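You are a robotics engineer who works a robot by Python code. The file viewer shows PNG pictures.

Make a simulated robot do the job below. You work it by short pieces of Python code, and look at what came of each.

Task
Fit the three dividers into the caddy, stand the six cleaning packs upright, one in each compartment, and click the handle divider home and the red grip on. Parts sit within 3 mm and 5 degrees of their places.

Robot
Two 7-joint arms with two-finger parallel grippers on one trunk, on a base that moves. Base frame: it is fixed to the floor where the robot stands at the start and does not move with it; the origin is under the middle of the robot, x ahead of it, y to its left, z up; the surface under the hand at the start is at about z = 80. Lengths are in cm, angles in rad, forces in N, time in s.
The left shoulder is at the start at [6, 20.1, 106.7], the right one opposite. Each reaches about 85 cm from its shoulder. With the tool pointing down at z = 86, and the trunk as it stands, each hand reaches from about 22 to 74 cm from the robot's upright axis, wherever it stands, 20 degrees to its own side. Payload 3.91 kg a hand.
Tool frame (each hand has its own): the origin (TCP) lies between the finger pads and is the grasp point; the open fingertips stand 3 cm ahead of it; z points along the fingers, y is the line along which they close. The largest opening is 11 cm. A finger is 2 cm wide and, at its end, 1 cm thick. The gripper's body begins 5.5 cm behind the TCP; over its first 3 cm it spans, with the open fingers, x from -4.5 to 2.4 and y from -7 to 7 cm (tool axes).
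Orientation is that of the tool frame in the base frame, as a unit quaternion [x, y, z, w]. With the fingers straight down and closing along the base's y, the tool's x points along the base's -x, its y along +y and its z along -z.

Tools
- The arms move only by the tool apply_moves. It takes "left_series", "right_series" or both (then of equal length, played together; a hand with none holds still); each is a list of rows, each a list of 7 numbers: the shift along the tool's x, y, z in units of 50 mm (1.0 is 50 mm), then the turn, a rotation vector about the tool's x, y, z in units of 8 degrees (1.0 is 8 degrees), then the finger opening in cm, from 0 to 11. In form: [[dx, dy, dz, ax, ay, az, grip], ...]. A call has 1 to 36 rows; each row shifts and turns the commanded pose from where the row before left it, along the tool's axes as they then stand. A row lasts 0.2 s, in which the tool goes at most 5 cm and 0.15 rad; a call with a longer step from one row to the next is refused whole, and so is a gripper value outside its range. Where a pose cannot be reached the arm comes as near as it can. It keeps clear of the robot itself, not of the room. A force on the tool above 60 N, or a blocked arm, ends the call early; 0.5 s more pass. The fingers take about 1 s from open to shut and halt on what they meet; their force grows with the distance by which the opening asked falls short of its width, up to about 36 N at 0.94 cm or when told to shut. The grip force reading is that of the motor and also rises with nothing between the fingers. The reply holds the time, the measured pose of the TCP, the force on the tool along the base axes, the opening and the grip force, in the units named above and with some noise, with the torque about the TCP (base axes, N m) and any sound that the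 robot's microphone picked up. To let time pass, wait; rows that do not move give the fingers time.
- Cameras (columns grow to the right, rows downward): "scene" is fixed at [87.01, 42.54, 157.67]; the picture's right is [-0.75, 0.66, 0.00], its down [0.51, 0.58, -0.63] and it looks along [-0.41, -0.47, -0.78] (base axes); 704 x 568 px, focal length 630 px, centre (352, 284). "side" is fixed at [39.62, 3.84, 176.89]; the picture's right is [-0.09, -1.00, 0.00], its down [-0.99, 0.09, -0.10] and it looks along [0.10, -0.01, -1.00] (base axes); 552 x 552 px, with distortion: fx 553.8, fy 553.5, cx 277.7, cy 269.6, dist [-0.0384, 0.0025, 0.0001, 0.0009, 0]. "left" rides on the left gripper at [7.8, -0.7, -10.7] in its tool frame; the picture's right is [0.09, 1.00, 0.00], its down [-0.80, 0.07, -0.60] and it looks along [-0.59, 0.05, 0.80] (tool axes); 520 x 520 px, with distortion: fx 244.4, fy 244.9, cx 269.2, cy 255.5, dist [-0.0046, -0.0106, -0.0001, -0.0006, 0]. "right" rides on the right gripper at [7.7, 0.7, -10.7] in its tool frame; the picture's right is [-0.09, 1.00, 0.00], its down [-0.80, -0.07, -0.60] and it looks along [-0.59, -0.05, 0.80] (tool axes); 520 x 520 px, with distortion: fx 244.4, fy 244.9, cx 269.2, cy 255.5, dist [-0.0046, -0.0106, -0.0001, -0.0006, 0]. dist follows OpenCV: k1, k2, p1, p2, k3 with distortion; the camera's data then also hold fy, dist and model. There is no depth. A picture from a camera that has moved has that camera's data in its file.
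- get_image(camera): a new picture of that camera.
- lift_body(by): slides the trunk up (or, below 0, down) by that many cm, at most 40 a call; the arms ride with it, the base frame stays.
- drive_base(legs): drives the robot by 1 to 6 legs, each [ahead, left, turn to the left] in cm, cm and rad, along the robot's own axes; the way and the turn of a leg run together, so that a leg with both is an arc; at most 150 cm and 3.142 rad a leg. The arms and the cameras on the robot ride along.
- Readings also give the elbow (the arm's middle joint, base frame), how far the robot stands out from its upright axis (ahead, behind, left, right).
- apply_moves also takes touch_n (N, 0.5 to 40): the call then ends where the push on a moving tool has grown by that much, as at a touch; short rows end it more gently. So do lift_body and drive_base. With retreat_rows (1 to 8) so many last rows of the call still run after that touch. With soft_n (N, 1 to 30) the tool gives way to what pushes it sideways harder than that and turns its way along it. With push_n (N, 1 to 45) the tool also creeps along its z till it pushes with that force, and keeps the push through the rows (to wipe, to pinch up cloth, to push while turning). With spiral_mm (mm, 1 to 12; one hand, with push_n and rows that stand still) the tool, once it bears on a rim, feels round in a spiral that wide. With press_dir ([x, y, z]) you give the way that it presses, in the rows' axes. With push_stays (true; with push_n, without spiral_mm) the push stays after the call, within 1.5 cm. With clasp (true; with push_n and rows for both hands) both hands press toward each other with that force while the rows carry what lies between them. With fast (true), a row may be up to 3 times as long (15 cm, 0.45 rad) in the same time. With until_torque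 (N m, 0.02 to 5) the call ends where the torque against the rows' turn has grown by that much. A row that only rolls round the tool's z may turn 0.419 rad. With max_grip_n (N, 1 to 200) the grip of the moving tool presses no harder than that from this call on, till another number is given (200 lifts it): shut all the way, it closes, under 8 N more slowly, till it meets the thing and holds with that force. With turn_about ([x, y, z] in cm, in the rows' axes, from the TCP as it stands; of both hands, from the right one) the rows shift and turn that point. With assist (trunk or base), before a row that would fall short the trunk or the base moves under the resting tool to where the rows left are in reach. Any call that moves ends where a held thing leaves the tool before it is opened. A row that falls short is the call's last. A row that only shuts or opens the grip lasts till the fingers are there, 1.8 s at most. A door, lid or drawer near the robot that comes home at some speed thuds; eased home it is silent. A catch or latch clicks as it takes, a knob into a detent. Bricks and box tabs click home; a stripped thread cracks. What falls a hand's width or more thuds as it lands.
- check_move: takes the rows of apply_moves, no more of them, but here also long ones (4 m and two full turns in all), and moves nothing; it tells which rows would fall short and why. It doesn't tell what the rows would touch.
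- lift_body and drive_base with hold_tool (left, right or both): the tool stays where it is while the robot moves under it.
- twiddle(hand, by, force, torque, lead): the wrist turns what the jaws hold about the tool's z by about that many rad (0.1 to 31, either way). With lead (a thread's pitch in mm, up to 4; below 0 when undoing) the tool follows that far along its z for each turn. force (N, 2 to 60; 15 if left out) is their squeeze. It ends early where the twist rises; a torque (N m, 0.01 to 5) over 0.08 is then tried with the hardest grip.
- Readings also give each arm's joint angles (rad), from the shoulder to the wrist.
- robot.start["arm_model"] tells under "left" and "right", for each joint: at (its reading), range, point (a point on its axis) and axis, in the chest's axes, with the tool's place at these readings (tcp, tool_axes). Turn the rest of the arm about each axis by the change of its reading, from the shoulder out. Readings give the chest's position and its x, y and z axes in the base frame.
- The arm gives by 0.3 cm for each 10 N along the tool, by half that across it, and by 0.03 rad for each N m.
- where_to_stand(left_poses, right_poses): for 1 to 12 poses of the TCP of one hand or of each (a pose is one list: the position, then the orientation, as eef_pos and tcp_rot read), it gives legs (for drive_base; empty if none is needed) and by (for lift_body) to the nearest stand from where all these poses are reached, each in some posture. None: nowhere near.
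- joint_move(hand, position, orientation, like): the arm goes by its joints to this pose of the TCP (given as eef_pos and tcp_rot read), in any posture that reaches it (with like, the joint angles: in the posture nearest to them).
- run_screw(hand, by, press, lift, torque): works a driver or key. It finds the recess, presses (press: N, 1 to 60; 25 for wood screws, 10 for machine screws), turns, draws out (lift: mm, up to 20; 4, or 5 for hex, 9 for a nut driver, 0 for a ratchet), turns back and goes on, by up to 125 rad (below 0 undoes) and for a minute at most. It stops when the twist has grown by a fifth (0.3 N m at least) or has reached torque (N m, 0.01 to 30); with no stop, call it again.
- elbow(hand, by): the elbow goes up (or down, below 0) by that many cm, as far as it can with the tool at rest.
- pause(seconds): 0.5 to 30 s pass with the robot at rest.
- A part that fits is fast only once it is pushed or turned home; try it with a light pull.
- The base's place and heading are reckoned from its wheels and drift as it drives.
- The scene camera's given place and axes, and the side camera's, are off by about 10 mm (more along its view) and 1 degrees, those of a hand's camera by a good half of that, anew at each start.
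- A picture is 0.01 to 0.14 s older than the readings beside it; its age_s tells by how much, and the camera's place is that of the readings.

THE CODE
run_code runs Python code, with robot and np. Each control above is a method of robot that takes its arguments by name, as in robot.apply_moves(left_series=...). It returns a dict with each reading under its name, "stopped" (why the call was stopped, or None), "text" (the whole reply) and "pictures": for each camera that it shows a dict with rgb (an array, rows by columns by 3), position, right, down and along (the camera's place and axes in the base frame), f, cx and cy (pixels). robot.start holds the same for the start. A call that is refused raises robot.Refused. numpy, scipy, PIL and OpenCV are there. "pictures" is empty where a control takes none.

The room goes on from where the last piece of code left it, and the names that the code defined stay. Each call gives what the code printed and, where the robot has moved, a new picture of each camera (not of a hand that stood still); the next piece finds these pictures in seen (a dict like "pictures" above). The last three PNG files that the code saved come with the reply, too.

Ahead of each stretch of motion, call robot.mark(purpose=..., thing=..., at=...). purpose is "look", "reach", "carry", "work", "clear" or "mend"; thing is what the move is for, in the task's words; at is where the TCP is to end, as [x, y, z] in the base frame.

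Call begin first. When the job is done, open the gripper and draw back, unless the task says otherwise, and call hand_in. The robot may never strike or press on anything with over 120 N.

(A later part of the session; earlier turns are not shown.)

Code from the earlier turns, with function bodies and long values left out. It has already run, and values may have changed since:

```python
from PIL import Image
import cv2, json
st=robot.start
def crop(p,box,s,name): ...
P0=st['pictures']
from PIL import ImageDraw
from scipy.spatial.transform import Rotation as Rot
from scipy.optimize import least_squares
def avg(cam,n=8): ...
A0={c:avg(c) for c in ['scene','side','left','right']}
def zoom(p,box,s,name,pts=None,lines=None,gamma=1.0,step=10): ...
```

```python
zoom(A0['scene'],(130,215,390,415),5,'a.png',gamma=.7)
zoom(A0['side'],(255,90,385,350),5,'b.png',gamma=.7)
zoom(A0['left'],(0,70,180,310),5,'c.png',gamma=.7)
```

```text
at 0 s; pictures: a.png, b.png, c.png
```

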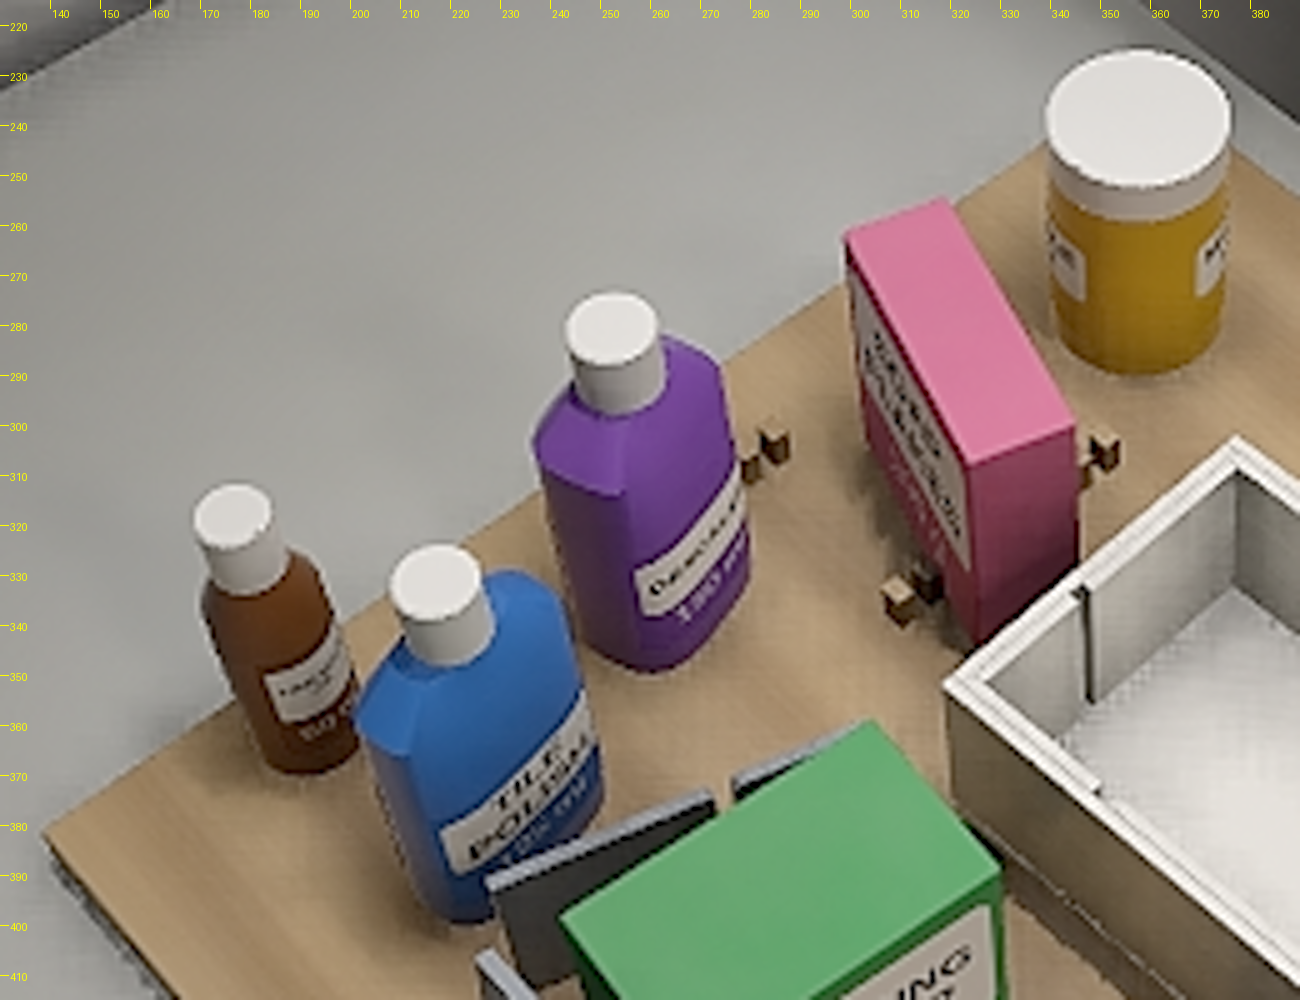

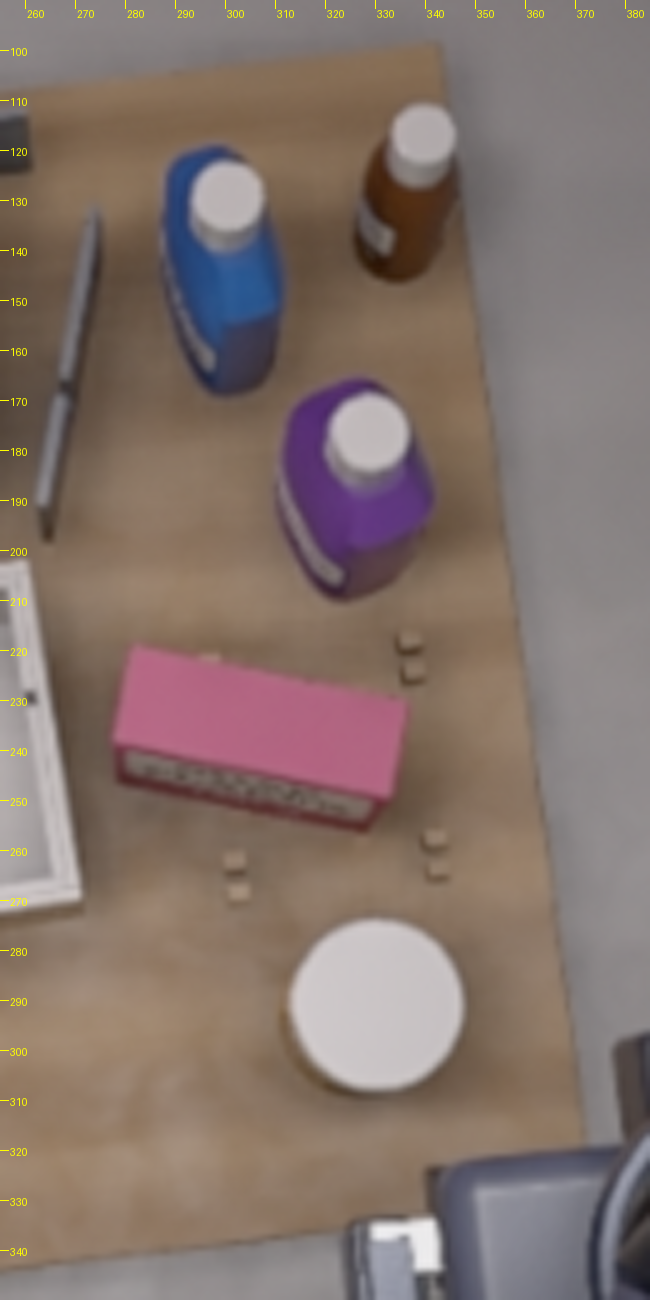

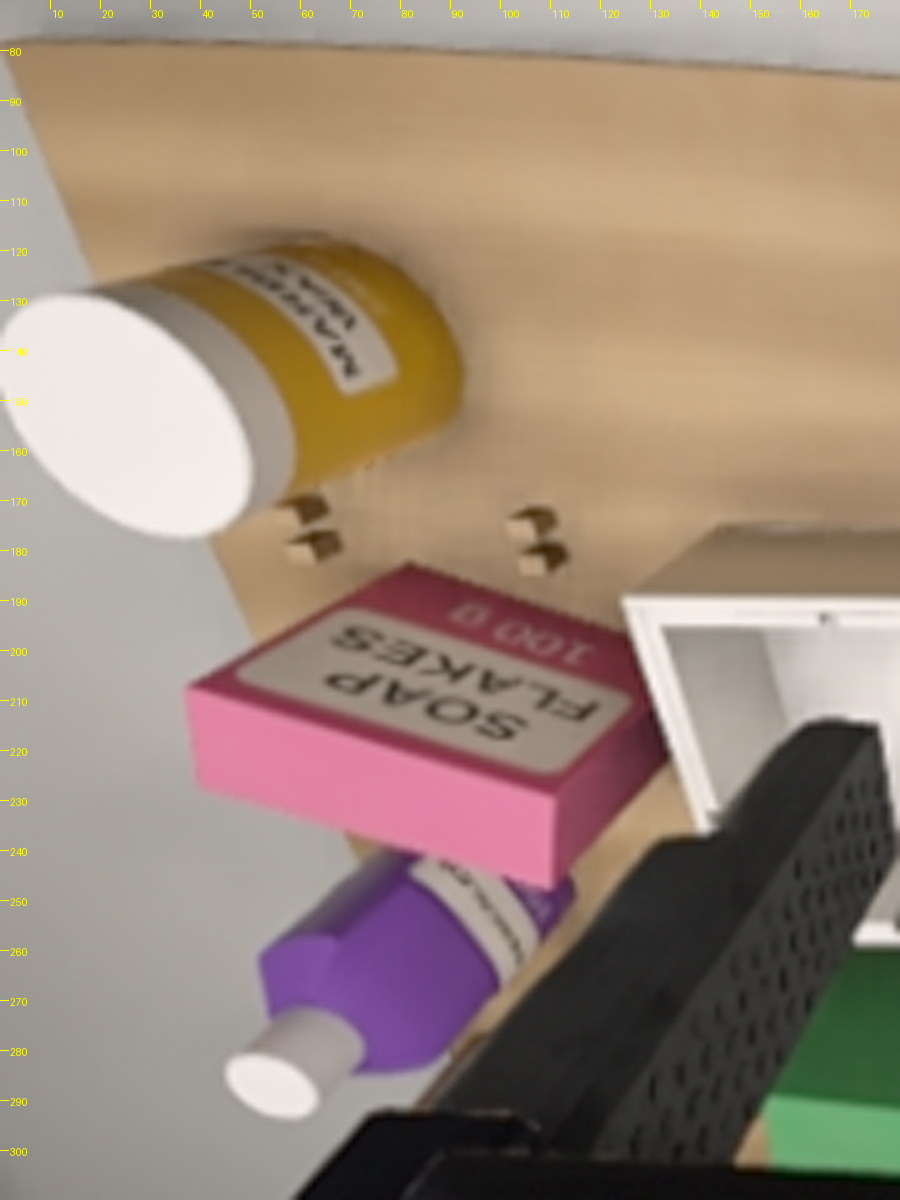

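```python
np.set_printoptions(precision=3,suppress=True,linewidth=160)
def ortho(M):
    U,_,Vt=np.linalg.svd(M); return U@Vt
def camof(p,d=None):
    R=ortho(np.array([p['right'],p['down'],p['along']]).T); t=np.array(p['position'],float)
    if d is not None:
        t=t+R@d[:3]; R=R@Rot.from_rotvec(d[3:6]).as_matrix()
    return dict(R=R,t=t,f=p['f'],fy=p.get('fy',p['f']),cx=p['cx'],cy=p['cy'],dist=np.array(p.get('dist',np.zeros(5)),float))
def proj(c,X):
    X=np.atleast_2d(X); Y=(X-c['t'])@c['R']; x=Y[:,0]/Y[:,2]; y=Y[:,1]/Y[:,2]
    k1,k2,p1,p2,k3=c['dist']; r2=x*x+y*y; k=1+k1*r2+k2*r2**2
    xd=x*k+2*p1*x*y+p2*(r2+2*x*x); yd=y*k+p1*(r2+2*y*y)+2*p2*x*y
    return np.stack([c['f']*xd+c['cx'],c['fy']*yd+c['cy']],1)
def ray(c,uv):
    K=np.array([[c['f'],0,c['cx']],[0,c['fy'],c['cy']],[0,0,1.]])
    n=cv2.undistortPoints(np.array([[uv]],float),K,c['dist'])[0,0]
    v=c['R']@np.array([n[0],n[1],1]); return v/np.linalg.norm(v)
def atz(c,uv,z):
    v=ray(c,uv); return c['t']+v*(z-c['t'][2])/v[2]
def tri(obs):
    A=np.zeros((3,3)); b=np.zeros(3)
    for c,uv in obs:
        v=ray(c,uv); M=np.eye(3)-np.outer(v,v); A+=M; b+=M@c['t']
    return np.linalg.solve(A,b)
def Z(x0,y0,s): return lambda u,v:(x0+u/s,y0+v/s)
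s1=Z(310,295,6); s2=Z(200,350,6); s3=Z(130,215,5); d1=Z(118,180,8); d2=Z(105,85,8); d3=Z(255,90,5); l1=Z(115,165,7); l2=Z(0,70,5); r1=Z(235,100,5)
OB={
'cNR':dict(scene=s1(403,43),side=d1(1227,717),left=l1(65,171),right=r1(544,543)),
'cFR':dict(scene=s1(51,342),side=d1(1141,175),right=r1(540,806)),
'cNL':dict(scene=s1(1213,650),left=l1(1246,184),right=r1(1220,453)),
'cFL':dict(scene=s1(872,1028),side=d1(60,352),left=l1(1211,661),right=r1(1132,733)),
'mFL':dict(side=(113,125.5)),
'mFR':dict(side=(343.2,98.4),scene=(138,382.2)),
'mNL':dict(side=(133.2,357.5),scene=(570,391.7),left=(321.5,95.8),right=(495.8,112)),
'pFR':dict(scene=s3(843,233),side=d3(409,702),left=l2(197,787),right=r1(246,736)),
'pNR':dict(scene=s3(944,197),side=d3(391,798),left=l2(186,690),right=r1(268,659)),
'pNL':dict(scene=s3(1075,422),side=d3(113,741),left=l2(556,795),right=r1(513,705)),
'pFL':dict(scene=s3(972,464),side=d3(133,645),left=l2(552,888),right=r1(487,780)),
'gNR':dict(scene=s2(626,53),side=d2(1146,745),left=l1(266,870),right=r1(588,920)),
'gNL':dict(scene=s2(783,232),side=d2(877,749),left=l1(505,893),right=r1(662,918)),
'gFL':dict(scene=s2(404,487),side=d2(873,316)),
'gFR':dict(scene=s2(251,292),side=d2(1143,311)),
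'gNLb':dict(scene=s2(793,459),side=d2(934,862)),
'jar':dict(scene=s3(1138,117),side=d3(377,1004),right=r1(290,473)),
'purple':dict(scene=s3(612,328),side=d3(369,433),left=l2(272,1086)),
'blue':dict(scene=s3(436,582),side=d3(228,198)),
'brown':dict(scene=s3(233,516),side=d3(424,134)),
'd1R':dict(scene=s1(280,743),side=d1(640,110),left=l1(687,750)),
'd1L':dict(scene=s1(686,1075),side=d1(153,213),left=l1(1114,739)),
'd2F':dict(scene=s2(166,251),side=d2(1353,372)),
'd2n':dict(scene=s2(447,135),side=d2(1304,660)),
'hR':dict(scene=s2(160,335),side=d2(946,52)),
'hL':dict(scene=s2(570,785),side=d2(360,120)),
'hwR':dict(scene=s2(81,424),side=d2(1243,214)),
'hwL':dict(scene=s2(790,1235),side=d2(228,337)),
'rNR':dict(scene=s2(609,763),side=d2(738,513),left=l1(721,903)),
'rNL':dict(scene=s2(922,989),side=d2(402,622),left=l1(994,873)),
'rFL':dict(scene=s2(873,1059),side=d2(380,553),left=l1(995,917)),
'sL':dict(scene=s1(991,852),side=d1(122,563),left=l1(1193,490),right=r1(1146,633)),
'sR':dict(scene=s1(217,231),side=d1(1144,396)),
'sFL':dict(side=d1(416,322),left=l1(889,636),right=r1(936,741)),
'sFR':dict(side=d1(884,247),left=l1(457,632)),
'sNL':dict(scene=s1(910,450),side=d1(486,810),left=l1(862,207)),
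'sNR':dict(scene=s1(561,188),side=d1(955,734),left=l1(355,203)),
}
del OB['mFL']
names=list(OB); cams=['scene','side','left','right']
X0=np.array([tri([(camof(A0[c]),uv) for c,uv in OB[n].items()]) for n in names])
def res(x):
    D=x[:24].reshape(4,6); X=x[24:].reshape(-1,3); r=[]
    C={c:camof(A0[c],D[i]) for i,c in enumerate(cams)}
    for n,P in zip(names,X):
        for c,uv in OB[n].items(): r+=list((proj(C[c],P)[0]-uv)/.35)
    for i,c in enumerate(cams):
        k=1 if i<2 else .55
        r+=list(D[i,:3]/(np.array([.6,.6,1.0])*k))+list(D[i,3:]/(.011*k))
    I=lambda n:X[names.index(n)]
    for grp in (['cNR','cFR','cNL','cFL'],['pFR','pNR','pNL','pFL'],['gNR','gNL','gFL','gFR'],['mFR','mNL','gNLb'],['d1R','d1L','d2F'],['hR','hL'],['hwR','hwL']):
        z=np.array([I(n)[2] for n in grp]); r+=list((z-z.mean())/.03)
    return np.array(r)
S=least_squares(res,np.r_[np.zeros(24),X0.ravel()])
D=S.x[:24].reshape(4,6); X=S.x[24:].reshape(-1,3); print(D, S.cost)
DC={c:D[i] for i,c in enumerate(cams)}
C={c:camof(A0[c],DC[c]) for c in cams}
PT=dict(zip(names,X))
for n in names: print(n,PT[n],[round(float(np.linalg.norm(proj(C[c],PT[n])[0]-uv)),2) for c,uv in OB[n].items()])
```

```text
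[[-0.374  0.372  1.002  0.008  0.01   0.013]
 [ 0.171 -0.398  0.038 -0.001 -0.012  0.006]
 [ 0.031 -0.158 -0.462  0.014  0.004  0.008]
 [ 0.113  0.068 -0.233 -0.007  0.008 -0.009]] 537.2597326902456
cNR [48.823  4.911 88.088] [0.11, 0.12, 0.15, 0.4]
cFR [60.113  5.733 88.116] [0.1, 0.85, 1.15]
cNL [47.31  27.196 88.053] [0.58, 0.11, 0.86]
cFL [58.523 28.046 88.128] [0.44, 0.67, 0.58, 1.96]
mFR [ 78.965 -10.57   81.624] [0.67, 0.58]
mNL [36.589 29.974 81.649] [0.44, 0.68, 0.17, 0.47]
pFR [53.699 -5.872 91.2  ] [0.29, 0.3, 0.55, 1.07]
pNR [50.78  -4.956 91.185] [0.41, 0.64, 0.29, 0.74]
pNL [53.314  3.467 91.156] [0.76, 0.4, 0.87, 0.6]
pFL [56.291  2.636 91.197] [0.2, 0.85, 0.69, 1.51]
gNR [63.378  7.153 91.391] [0.68, 0.38, 0.77, 1.05]
gNL [63.816 12.034 91.229] [2.75, 2.64, 2.03, 8.82]
gFL [72.538 11.734 91.35 ] [0.52, 0.72]
gFR [72.194  6.399 91.327] [0.06, 0.08]
gNLb [63.732 12.348 81.661] [0.42, 0.54]
jar [44.395 -3.958 90.745] [0.04, 0.13, 0.14]
purple [61.652 -5.28  94.023] [0.23, 0.14, 0.23]
blue [69.552 -1.745 93.839] [0.17, 0.22]
brown [71.696 -8.249 91.946] [0.06, 0.08]
d1R [62.622 15.796 87.373] [0.18, 0.08, 0.44]
d1L [61.532 26.075 87.35 ] [0.32, 0.48, 0.31]
d2F [72.002  2.266 87.354] [0.27, 0.38]
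d2n [65.937  3.875 87.215] [0.01, 0.01]
hR [75.27   9.413 97.527] [0.16, 0.22]
hL [75.059 20.513 97.525] [0.09, 0.14]
hwR [75.587  4.297 87.256] [0.21, 0.3]
hwL [75.197 25.736 87.254] [0.24, 0.39]
rNR [71.4   15.726 83.83 ] [0.19, 0.4, 0.27]
rNL [69.754 23.257 83.728] [0.7, 0.13, 1.08]
rFL [71.348 23.579 83.798] [0.29, 0.4, 0.05]
sL [54.083 27.096 88.072] [0.42, 0.71, 0.66, 0.98]
sR [55.507  5.963 88.101] [0.03, 0.03]
sFL [58.319 20.664 88.275] [0.91, 0.29, 0.95]
sFR [59.085 10.95  88.081] [0.08, 0.08]
sNL [48.375 19.939 88.048] [0.1, 0.17, 0.23]
sNR [49.041 10.3   88.143] [0.46, 0.54, 0.11]
at 0 s; pictures: none, as the robot has not moved
```

```python
del OB['gNL']['right']
S=least_squares(res,S.x,loss='soft_l1')
D=S.x[:24].reshape(4,6); X=S.x[24:].reshape(-1,3); print(D, S.cost)
DC={c:D[i] for i,c in enumerate(cams)}
C={c:camof(A0[c],DC[c]) for c in cams}
PT=dict(zip(names,X))
for n in names: print(n,PT[n],[round(float(np.linalg.norm(proj(C[c],PT[n])[0]-uv)),2) for c,uv in OB[n].items()])
cc=np.mean([PT[n] for n in ['cNR','cFR','cNL','cFL']],0)
v=PT['cNL']+PT['cFL']-PT['cNR']-PT['cFR']; v[2]=0; Lc=np.linalg.norm(v)/2; v/=2*Lc; u=np.array([v[1],-v[0],0])
print('centre',cc,'len',Lc,'yaw',np.degrees(np.arctan2(u[1],u[0])))
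for n in names:
    if n[0] in 'cs': print(n,(PT[n]-cc)@u,(PT[n]-cc)@v)
dist=lambda a,b:np.linalg.norm(PT[a]-PT[b])
print('pink',dist('pFR','pNR'),dist('pFL','pNL'),dist('pFR','pFL'),dist('pNR','pNL'))
print('green',dist('gFR','gNR'),dist('gFL','gNL'),dist('gFR','gFL'),dist('gNR','gNL'))
print('d1',dist('d1R','d1L'),'h',dist('hwL','hwR'),dist('hL','hR'),'red',dist('rNR','rNL'),dist('rNL','rFL'))
zm=PT['mNL'][2]; zd=PT['d1R'][2]
print('d1 notch',atz(C['side'],d1(449,148),zd),atz(C['scene'],s1(437,870),zd))
print('d2 near end',atz(C['side'],d2(1268,851),zd))
print('h notch L',atz(C['side'],d2(514,400),zm),atz(C['scene'],s2(610,1122),zm),'R',atz(C['scene'],s2(300,768),zm))
for n,a,b in [('jar',(289,1004),(465,1004)),('purple',(329,433),(409,433)),('blue',(192,198),(264,198)),('brown',(392,134),(455,134))]:
    print(n,np.linalg.norm(atz(C['side'],d3(*a),PT[n][2])-atz(C['side'],d3(*b),PT[n][2])))
```

```text
[[ 0.005  0.301  0.867  0.003  0.001  0.014]
 [-0.088 -0.217 -0.198  0.003 -0.006  0.003]
 [ 0.02  -0.479 -0.134  0.01   0.002  0.005]
 [-0.017  0.436 -0.169  0.005 -0.002 -0.006]] 47.23160885500353
cNR [49.06   4.627 87.446] [0.03, 0.08, 0.27, 0.67]
cFR [60.397  5.427 87.462] [0.32, 0.28, 0.65]
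cNL [47.503 27.106 87.428] [0.3, 0.21, 1.01]
cFL [58.772 27.934 87.485] [0.32, 0.27, 0.15, 0.74]
mFR [ 79.534 -10.978  81.029] [0.45, 0.44]
mNL [36.717 29.863 81.037] [0.23, 0.03, 0.12, 0.01]
pFR [53.984 -6.267 90.588] [0.17, 0.05, 0.47, 0.31]
pNR [51.036 -5.345 90.574] [0.22, 0.39, 0.52, 0.49]
pNL [53.576  3.169 90.559] [0.5, 0.23, 0.86, 0.25]
pFL [56.572  2.322 90.585] [0.25, 0.47, 0.27, 0.86]
gNR [63.654  6.948 91.034] [0.03, 0.29, 0.62, 0.97]
gNL [64.002 12.274 91.045] [0.1, 0.2, 0.07]
gFL [72.884 11.641 91.053] [0.27, 0.46]
gFR [72.566  6.267 91.034] [0.18, 0.22]
gNLb [64.075 12.161 81.049] [0.42, 0.55]
jar [44.581 -4.344 90.057] [0.05, 0.09, 0.06]
purple [61.977 -5.562 93.581] [0.22, 0.08, 0.25]
blue [69.923 -1.962 93.475] [0.09, 0.12]
brown [72.122 -8.533 91.569] [0.04, 0.05]
d1R [62.909 15.662 86.855] [0.13, 0.04, 0.4]
d1L [61.778 26.008 86.837] [0.41, 0.54, 0.21]
d2F [72.417  2.027 86.847] [0.2, 0.27]
d2n [66.302  3.649 86.717] [0.03, 0.03]
hR [75.604  9.319 97.241] [0.1, 0.13]
hL [75.343 20.496 97.237] [0.16, 0.25]
hwR [76.017  4.093 86.796] [0.25, 0.4]
hwL [75.536 25.709 86.792] [0.17, 0.3]
rNR [71.779 15.59  83.296] [0.12, 0.38, 0.2]
rNL [70.085 23.155 83.178] [0.46, 0.19, 1.2]
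rFL [71.694 23.51  83.263] [0.23, 0.33, 0.04]
sL [54.32  26.977 87.431] [0.69, 0.29, 0.22, 0.29]
sR [55.782  5.727 87.536] [0.01, 0.01]
sFL [58.71  20.535 87.459] [0.2, 0.1, 0.33]
sFR [59.375 10.774 87.529] [0.05, 0.05]
sNL [48.557 19.802 87.437] [0.07, 0.18, 0.1]
sNR [49.247 10.097 87.543] [0.67, 0.52, 0.03]
centre [53.933 16.274 87.455] len 22.54925545879144 yaw 4.0462889823987025
cNR -5.682708917087281 -11.27341427660812
cFR 5.6827089170872815 -11.275841182183319
cNL -5.649903275051979 11.259065752436147
cFL 5.649903275051972 11.2901897063553
sL 1.1409702310888556 10.6495279129087
sR 1.1006097714493077 -10.650658639200406
sFL 5.066064877951942 3.9133829627831886
sFR 5.040010694517746 -5.870304630688385
sNL -5.113610258055011 3.8989886203477218
sNR -5.1104380142887 -5.830075361250408
pink 3.0888661203168497 3.113436038201594 8.970914837038329 8.884605641218029
green 8.937494058602004 8.904628349086568 5.383393020449083 5.337620360354593
d1 10.407445658659132 h 21.62189006019643 11.180366471169183 red 7.7532354159754275 1.6494708093932453
d1 notch [62.477 19.694 86.855] [62.441 19.81  86.855]
d2 near end [62.271  4.757 86.855]
h notch L [75.652 20.771 81.037] [75.861 20.391 81.037] R [76.143 10.553 81.037]
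jar 5.537283860501775
purple 2.4691972282392602
blue 2.248285501338037
brown 2.0179913563347722
at 0 s; pictures: none, as the robot has not moved
```

```python
zoom(A0['scene'],(470,120,670,320),5,'a.png',gamma=.45)
zoom(A0['side'],(0,240,200,420),5,'b.png',gamma=.5)
zoom(A0['scene'],(320,0,470,110),7,'c.png',gamma=.45)
R0=np.diag([-1.,1,-1])
def RY(psi,tilt=0,roll=0):
    return Rot.from_euler('z',psi,degrees=True).as_matrix()@R0@Rot.from_euler('y',tilt,degrees=True).as_matrix()@Rot.from_euler('x',roll,degrees=True).as_matrix()
def pose(p,R): return list(map(float,p))+list(map(float,Rot.from_matrix(R).as_quat()))
PL=[pose([62.3,20.8,87],RY(-83.8)),pose([53.6,20.2,87],RY(4)),pose([67.3,3.4,87],RY(-15)),pose([54.3,10.4,87],RY(-176)),
    pose([75.6,14.9,97],RY(-88.7)),pose([75.6,14.9,109],RY(-88.7)),pose([55,16.3,97],RY(94)),pose([71.7,19.5,84.5],RY(-77)),
    pose([72.1,-8.5,92],RY(0)),pose([72.1,-8.5,106],RY(0)),pose([44.6,-4.3,90],RY(0)),pose([69.9,-2,106],RY(0))]
print(robot.where_to_stand(left_poses=PL))
print(robot.where_to_stand(left_poses=PL[:8]))
for q in PL: print(np.round(q[:3],1),robot.where_to_stand(left_poses=[q])['text'])
```

```text
{'stopped': None, 'text': 'legs: [[0.0, 0.0, -1.047]]\nby: 0.0', 'legs': [[0.0, 0.0, -1.047]], 'by': 0.0, 'pictures': {}}
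{'stopped': None, 'text': 'legs: [[0.0, 7.5, 0.0], [0.0, 0.0, -1.047]]\nby: 0.0', 'legs': [[0.0, 7.5, 0.0], [0.0, 0.0, -1.047]], 'by': 0.0, 'pictures': {}}
[62.3 20.8 87. ] legs: [[0.0, 0.0, -0.262]]
by: 0.0
[53.6 20.2 87. ] legs: []
by: 0.0
[67.3  3.4 87. ] legs: [[0.0, 0.0, -0.524]]
by: 0.0
[54.3 10.4 87. ] legs: []
by: 0.0
[75.6 14.9 97. ] legs: [[0.0, 7.5, 0.0], [0.0, 0.0, -1.047]]
by: 0.0
[ 75.6  14.9 109. ] legs: [[0.0, 0.0, -1.047]]
by: 0.0
[55.  16.3 97. ] legs: []
by: 0.0
[71.7 19.5 84.5] legs: [[0.0, 7.5, 0.0], [0.0, 0.0, -1.047]]
by: 0.0
[72.1 -8.5 92. ] legs: [[0.0, 0.0, -1.047]]
by: 0.0
[ 72.1  -8.5 106. ] legs: [[0.0, 0.0, -1.047]]
by: 0.0
[44.6 -4.3 90. ] legs: []
by: 0.0
[ 69.9  -2.  106. ] legs: [[0.0, 0.0, -1.047]]
by: 0.0
at 0 s; pictures: scene, side, a.png, b.png, c.png
```

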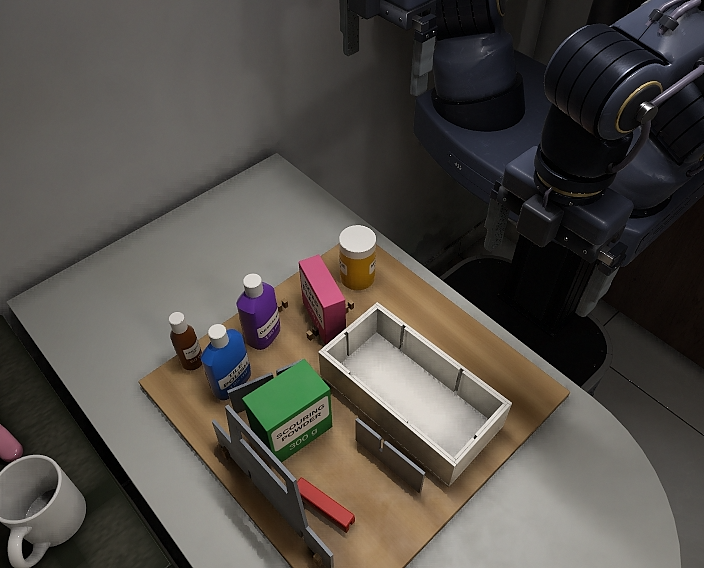

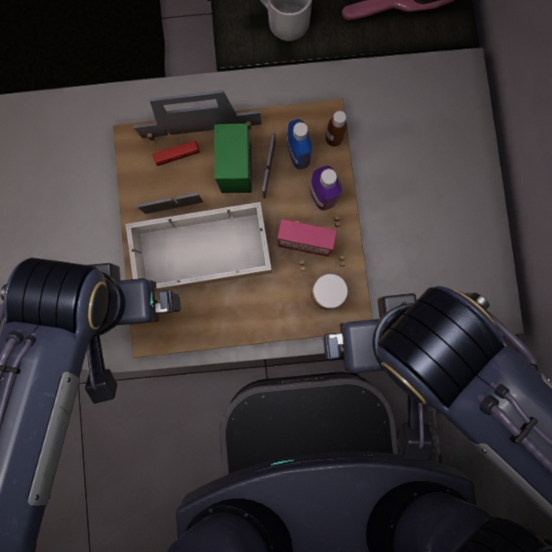

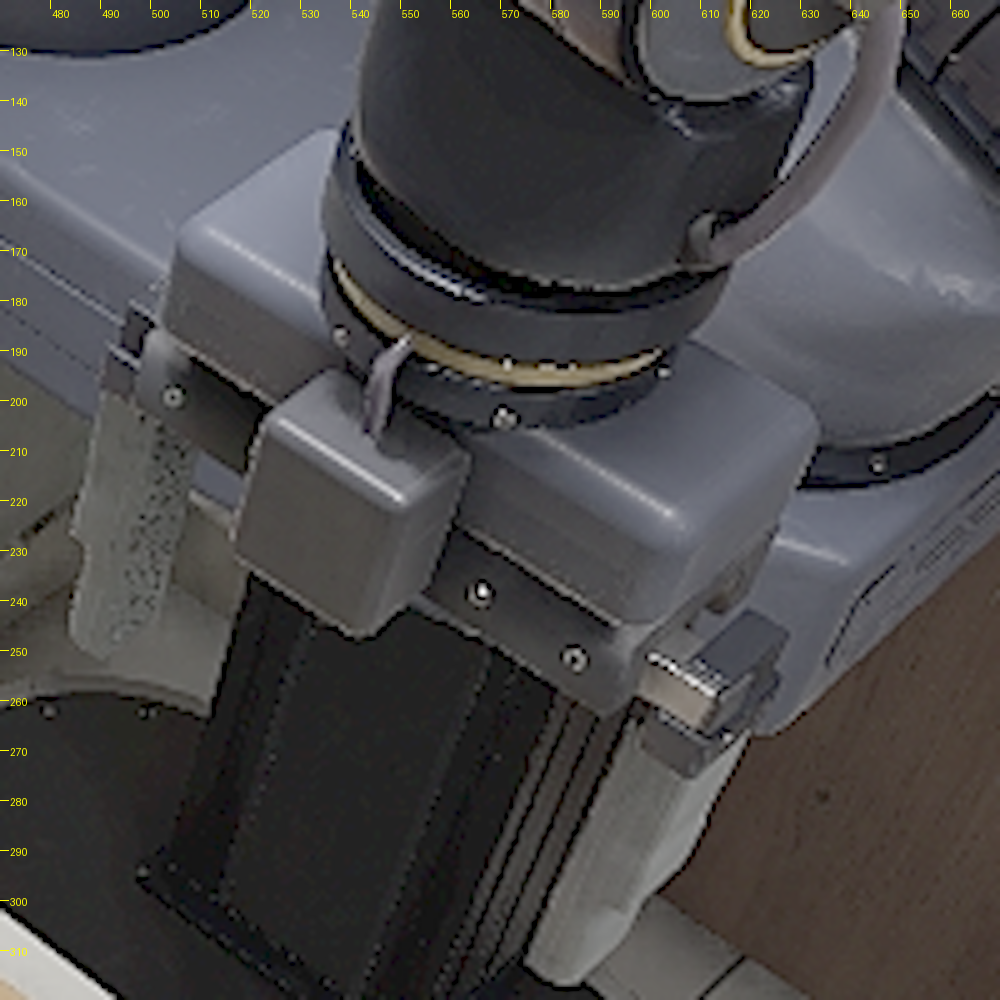

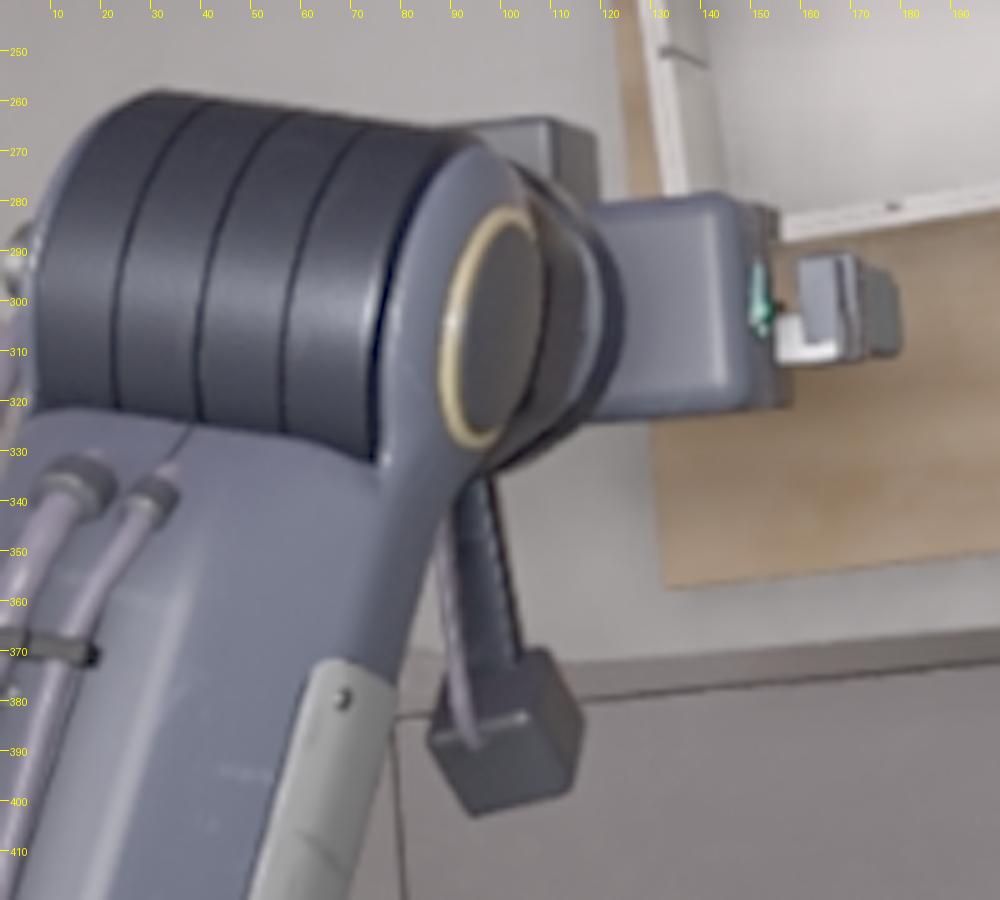

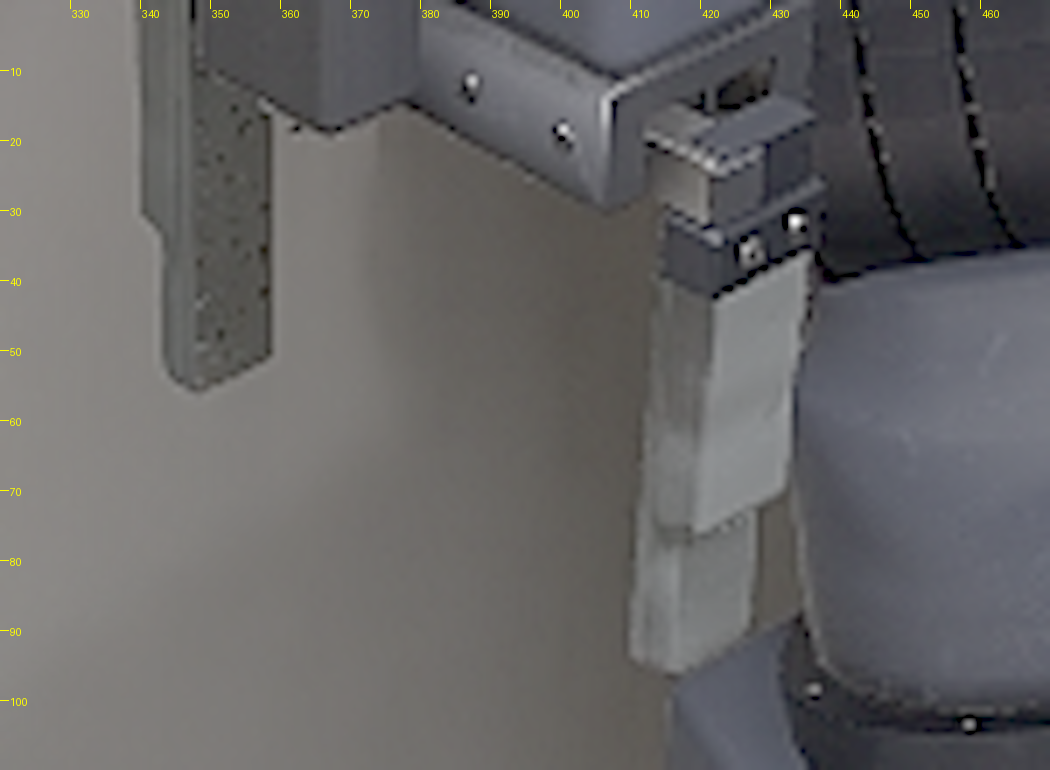

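```python
for uv in [(610,310),(704,372)]: print('cabinet',atz(C['scene'],uv,0))
for uv in [(178,5),(195,90),(203,108),(400,101)]: print('wall/floor',atz(C['right'],uv,0))
for uv in [(98,135),(520,94)]: print('table',atz(C['right'],uv,80.5))
print('base front',atz(C['side'],(300,376),30),atz(C['side'],(222,430),30),atz(C['side'],(398,420),30), atz(C['right'],(290,58),30))
print('chest front',atz(C['side'],(290,459),92),tri([(C['side'],(283,462)),(C['scene'],(457,164))]))
ps=np.array([np.r_[p['position'],p['right'],p['along']] for p in [robot.get_image(camera='left')['pictures']['left'] for i in range(12)]]); print(ps.mean(0),ps.std(0)*10)
AM=st['arm_model']['left']
def fk(q):
    R=np.eye(3); t=np.zeros(3); pts=[]
    for i in range(7):
        a=np.array(AM['axis'][i]); p=np.array(AM['point'][i]); pts.append(R@p+t)
        Ri=Rot.from_rotvec(a/np.linalg.norm(a)*(q[i]-AM['at'][i])).as_matrix()
        t=R@(p-Ri@p)+t; R=R@Ri
    return R@np.array(AM['tcp'])+t,R@np.array(AM['tool_axes']).T,pts
lo,hi=np.array(AM['range']).T
def ik(p,R,q0,base):
    Rb=Rot.from_euler('z',base[2]).as_matrix(); pl=Rb.T@(np.array(p)-[base[0],base[1],106.6]); Rl=Rb.T@R
    def f(q):
        a,b,_=fk(q); return np.r_[a-pl,30*Rot.from_matrix(b.T@Rl).as_rotvec(),.1*(q[:6]-np.array(AM['at'])[:6])]
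    s=least_squares(f,np.clip(q0,lo+1e-3,hi-1e-3),bounds=(lo,hi)); return s.x,np.linalg.norm(s.fun[:6])
seq=[([62.3,20.8,87],-83.8),([53.6,20.2,87],4),([67.3,3.4,87],-15),([60,8,98],-95),([54.3,10.4,87],-176),([75.6,14.9,97],-88.7),([75.6,14.9,109],-88.7),([65,15,109],0),([55,16.3,97],94),([68.3,9.3,91],86),([52,15,102],4),([44.6,-4.3,90],0),([72.1,-8.5,105],0),([71.7,19.5,84.5],-77),([55,16.3,104],-86)]
for base in [(9,0,-.42),(14,0,0)]:
    q=np.array(AM['at']); print(base)
    for p,psi in seq:
        q,e=ik(p,RY(psi),q,base); print(p,psi,q,round(e,2))
```

```text
cabinet [-49.71    7.717   0.   ]
cabinet [-50.546  38.429   0.   ]
wall/floor [  3.955 -38.943   0.   ]
wall/floor [ 30.953 -39.384   0.   ]
wall/floor [ 37.886 -37.561   0.   ]
wall/floor [42.45  49.679  0.   ]
table [ 34.777 -37.068  80.5  ]
table [34.32 33.33 80.5 ]
base front [26.334  0.179 30.   ] [14.318 21.738 30.   ] [ 12.667 -24.155  30.   ] [24.993 -0.153 30.   ]
chest front [19.893  4.423 92.   ] [24.323  2.045 97.085]
[ 36.04   22.81  119.19   -0.088   0.996  -0.001   0.591   0.051  -0.805] [0. 0. 0. 0. 0. 0. 0. 0. 0.]
(9, 0, -0.42)
[62.3, 20.8, 87] -83.8 [ 0.338  0.527 -0.221  1.815 -0.318  0.659 -1.325] 0.0
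[53.6, 20.2, 87] 4 [ 0.282  0.38  -0.278  2.138 -0.427  0.496  0.321] 0.0
[67.3, 3.4, 87] -15 [ 0.08   0.771 -0.077  1.549 -0.406  0.819  0.303] 0.0
[60, 8, 98] -95 [ 0.017  0.364 -0.094  1.814 -0.386  0.965 -1.12 ] 0.0
[54.3, 10.4, 87] -176 [ 0.091  0.486 -0.158  2.105 -0.539  0.54  -2.417] 0.0
[75.6, 14.9, 97] -88.7 [ 0.242  0.691 -0.123  1.172 -0.273  1.18  -1.369] 0.0
[75.6, 14.9, 109] -88.7 [ 0.175  0.602 -0.115  0.951 -0.273  1.5   -1.387] 0.0
[65, 15, 109] 0 [ 0.074  0.279 -0.152  1.471 -0.309  1.33   0.266] 0.0
[55, 16.3, 97] 94 [ 0.111  0.174 -0.205  2.035 -0.395  0.867  1.997] 0.0
[68.3, 9.3, 91] 86 [ 0.148  0.648 -0.111  1.549 -0.352  0.897  1.901] 0.0
[52, 15, 102] 4 [ 0.025  0.015 -0.159  2.062 -0.4    1.037  0.507] 0.0
[44.6, -4.3, 90] 0 [-0.274  0.549  0.085  2.178 -0.646  0.647  1.335] 0.0
[72.1, -8.5, 105] 0 [-0.154  0.842 -0.004  0.91  -0.344  1.454  0.622] 0.0
[71.7, 19.5, 84.5] -77 [ 0.38   0.771 -0.153  1.42  -0.281  0.812 -1.226] 0.0
[55, 16.3, 104] -86 [ 0.049  0.049 -0.177  1.931 -0.372  1.112 -1.149] 0.0
(14, 0, 0)
[62.3, 20.8, 87] -83.8 [-0.026  0.735 -0.048  1.719 -0.478  0.745 -1.108] 0.0
[53.6, 20.2, 87] 4 [-0.058  0.588 -0.064  2.052 -0.591  0.588  0.584] 0.0
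[67.3, 3.4, 87] -15 [-0.294  1.017  0.05   1.372 -0.473  0.927  0.382] 0.0
[60, 8, 98] -95 [-0.297  0.62   0.096  1.673 -0.445  1.033 -1.013] 0.0
[54.3, 10.4, 87] -176 [-0.238  0.715  0.036  1.977 -0.626  0.645 -2.264] 0.0
[75.6, 14.9, 97] -88.7 [-0.152  0.946  0.002  1.001 -0.364  1.272 -1.273] 0.0
[75.6, 14.9, 109] -88.7 [-0.222  0.881  0.006  0.75  -0.344  1.592 -1.316] 0.0
[65, 15, 109] 0 [-0.242  0.533  0.047  1.345 -0.366  1.38   0.375] 0.0
[55, 16.3, 97] 94 [-0.172  0.421  0.04   1.933 -0.456  0.918  2.153] 0.0
[68.3, 9.3, 91] 86 [-0.219  0.892  0.033  1.393 -0.44   0.992  2.01 ] 0.0
[52, 15, 102] 4 [-0.231  0.28   0.089  1.962 -0.412  1.054  0.622] 0.0
[44.6, -4.3, 90] 0 [-0.581  0.782  0.238  2.008 -0.643  0.734  1.335] 0.0
[72.1, -8.5, 105] 0 [-0.549  1.177  0.067  0.559 -0.352  1.605  0.605] 0.0
[71.7, 19.5, 84.5] -77 [-0.019  0.989 -0.034  1.294 -0.414  0.904 -1.077] 0.0
[55, 16.3, 104] -86 [-0.213  0.307  0.067  1.833 -0.394  1.135 -1.031] 0.0
at 0 s; pictures: none, as the robot has not moved
```

```python
robot.mark(purpose='reach',thing='first cross divider',at=[56.3,-0.3,108.3])
r=robot.drive_base(legs=[[5.3,6.95,-0.6]])
print(r['text'])
LAST=r
A1={c:avg(c) for c in ['scene','side','left','right']}
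print(A1['left']['position'])
```

```text
clock: 2.1
left_eef_pos: [56.28, -0.42, 108.46]
left_tcp_rot: [0.295, 0.956, 0.0, -0.001]
left_ft_force: [0.0, 0.5, -0.1]
left_torque: [0.01, -0.02, 0.0]
left_grip_width: 10.99
left_gripper_force: 0.1
left_joint angles: [-0.127, 0.255, -0.009, 1.663, -0.36, 1.286, 0.232]
left_elbow: [35.94, 21.73, 137.71]
right_eef_pos: [33.3, -22.01, 115.69]
right_tcp_rot: [0.295, 0.955, 0.0, -0.001]
right_ft_force: [0.0, 0.4, -0.4]
right_torque: [-0.03, 0.03, 0.0]
right_grip_width: 11.0
right_gripper_force: 0.0
right_joint angles: [-0.517, 0.244, 0.129, 1.637, -0.311, 1.484, 0.707]
right_elbow: [2.11, -25.15, 139.0]
trunk travel left (down, up): [-51.1, 7.9]
robot x, y, heading: [6.82, 5.05, -0.596]
stands out: [48.2, 28.7, 37.0, 34.9]
chest position: [7.01, 4.89, 106.68]
chest axes: [[0.8248, -0.5655, -0.0013], [0.5655, 0.8248, -0.0002], [0.0012, -0.0005, 1.0]]
[ 49.62   3.34 119.29]
at 2 s; pictures: scene, right, left, side
```

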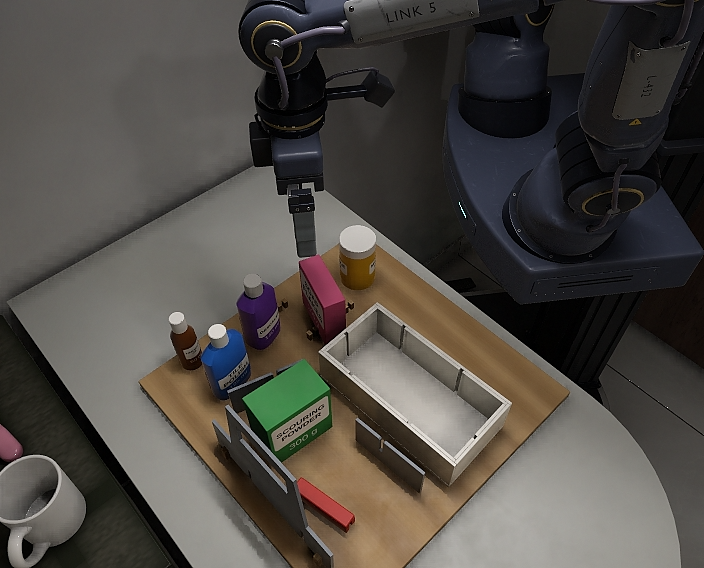

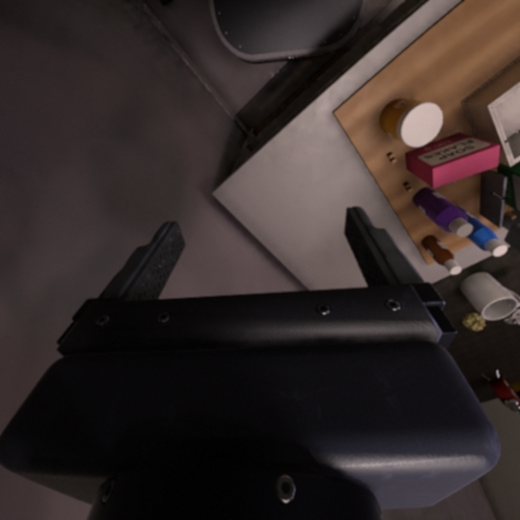

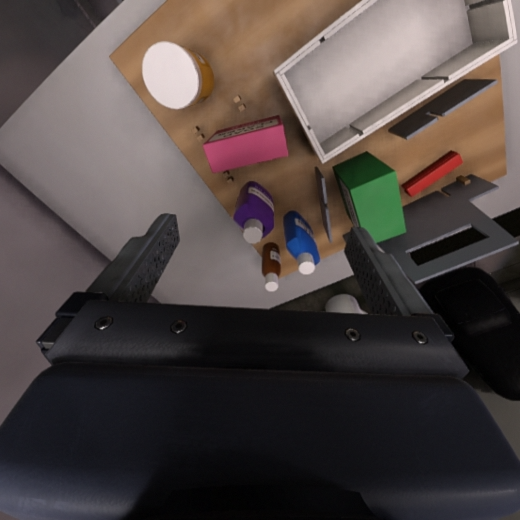

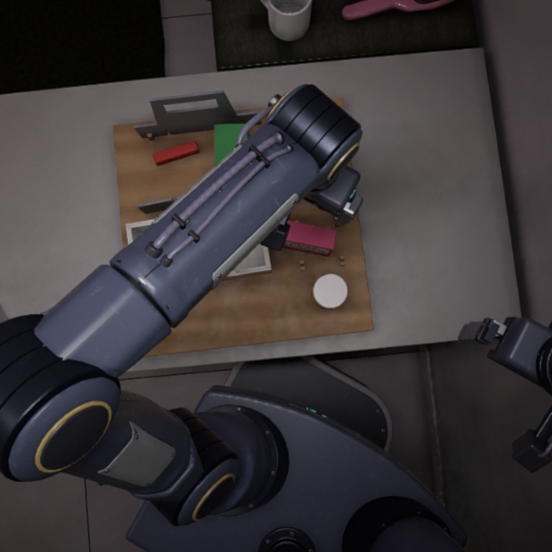

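```python
from scipy.interpolate import PchipInterpolator
from scipy.spatial.transform import Slerp
def meas(r): return np.array(r['left_eef_pos'],float),Rot.from_quat(r['left_tcp_rot']).as_matrix()
def ang(R):
    e=Rot.from_matrix(R@R0).as_euler('ZYX',degrees=True); return np.array([e[0],e[1],-e[2]])
print(ang(RY(30,5,2)))
CMD=dict(p=meas(LAST)[0],R=meas(LAST)[1],g=11.0,psi=ang(meas(LAST)[1])[0])
LOG=[]
def plan(wps,v=3.5,w=0.135,hold=0,nmin=1):
    # wps: list of (pos,(psi,tilt,roll),grip); smooth path with eased ends
    a0=ang(CMD['R']); a0[0]+=360*round((CMD['psi']-a0[0])/360)
    K=[np.r_[CMD['p'],a0,CMD['g']]]
    for p,a,g in wps:
        a=np.r_[np.atleast_1d(a),0,0][:3]; K.append(np.r_[p,a,K[-1][6] if g is None else g])
    K=np.array(K); dK=np.diff(K,axis=0)
    c=np.maximum(np.maximum(np.linalg.norm(dK[:,:3],axis=1)/v,np.radians(np.linalg.norm(dK[:,3:6],axis=1))/w),1e-3)
    f=PchipInterpolator(np.r_[0,np.cumsum(c)],K); ss=np.linspace(0,c.sum(),600); F=f(ss); dF=np.diff(F,axis=0)
    cost=np.r_[0,np.cumsum(np.maximum(np.linalg.norm(dF[:,:3],axis=1)/v,np.radians(np.linalg.norm(dF[:,3:6],axis=1))/w)+1e-9)]
    T=cost[-1]
    if T>1.5:
        n=int(np.ceil(T+1.7)); wt=np.ones(n); wt[0]=wt[-1]=.4; wt[1]=wt[-2]=.75
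    else:
        n=max(nmin,int(np.ceil(T))); wt=np.ones(n)
    Q=f(np.interp(np.cumsum(wt)/wt.sum()*T,cost,ss)); Q[-1]=K[-1]
    rows=[]; p=CMD['p'].copy(); R=CMD['R'].copy()
    for q in Q:
        Rn=RY(*q[3:6]); rows.append([float(x) for x in np.r_[R.T@(q[:3]-p)/5,np.degrees(Rot.from_matrix(R.T@Rn).as_rotvec())/8,np.clip(q[6],0,11)]]); p=q[:3].copy(); R=Rn
    rows+=[[0.]*6+[rows[-1][6]]]*hold
    return rows,dict(p=p,R=R,g=float(K[-1][6]),psi=K[-1][3])
def show(r):
    p,R=meas(r)
    print('t',r['clock'],'pos',p,'ang',ang(R),'| cmd',CMD['p'],ang(CMD['R']),'\n  F',r['left_ft_force'],'T',r['left_torque'],'grip',r['left_grip_width'],r['left_gripper_force'],'stop',r['stopped'],'q',r['left_joint angles'],'chest',r['chest position'])
    ex=[l for l in r['text'].split('\n') if not l.startswith(('clock','left_eef','left_tcp','left_ft_force:','left_torque:','left_grip','left_joint','left_elbow','right_','trunk travel','robot x','stands out','chest'))]
    if ex: print('  ',ex)
def go(wps,v=3.5,w=0.135,hold=0,nmin=1,check=True,**kw):
    global LAST
    rows,new=plan(wps,v,w,hold,nmin)
    if check and len(rows)>4:
        t=robot.check_move(left_series=rows)['text']
        if t!=OKTXT[0]:
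            print('CHECK:',t); raise RuntimeError('check')
    r=robot.apply_moves(left_series=rows,**kw); LAST=r
    CMD.update(new)
    if r['stopped']:
        CMD['p']=meas(r)[0]
    LOG.append((dict(CMD),{k:v for k,v in r.items() if k!='pictures'})); show(r); return r
wp=[([61.6,18.5,100],-80,3.5),([62.35,20.95,92.3],-83.8,2.4)]
rows,_=plan(wp); ck=robot.check_move(left_series=rows); print(len(rows),ck)
OKTXT=[ck['text']]
```

```text
[30.  5.  2.]
11 {'stopped': None, 'text': 'every row is in reach', 'every row is in reach': '', 'pictures': {}}
at 2 s; pictures: scene, side
```

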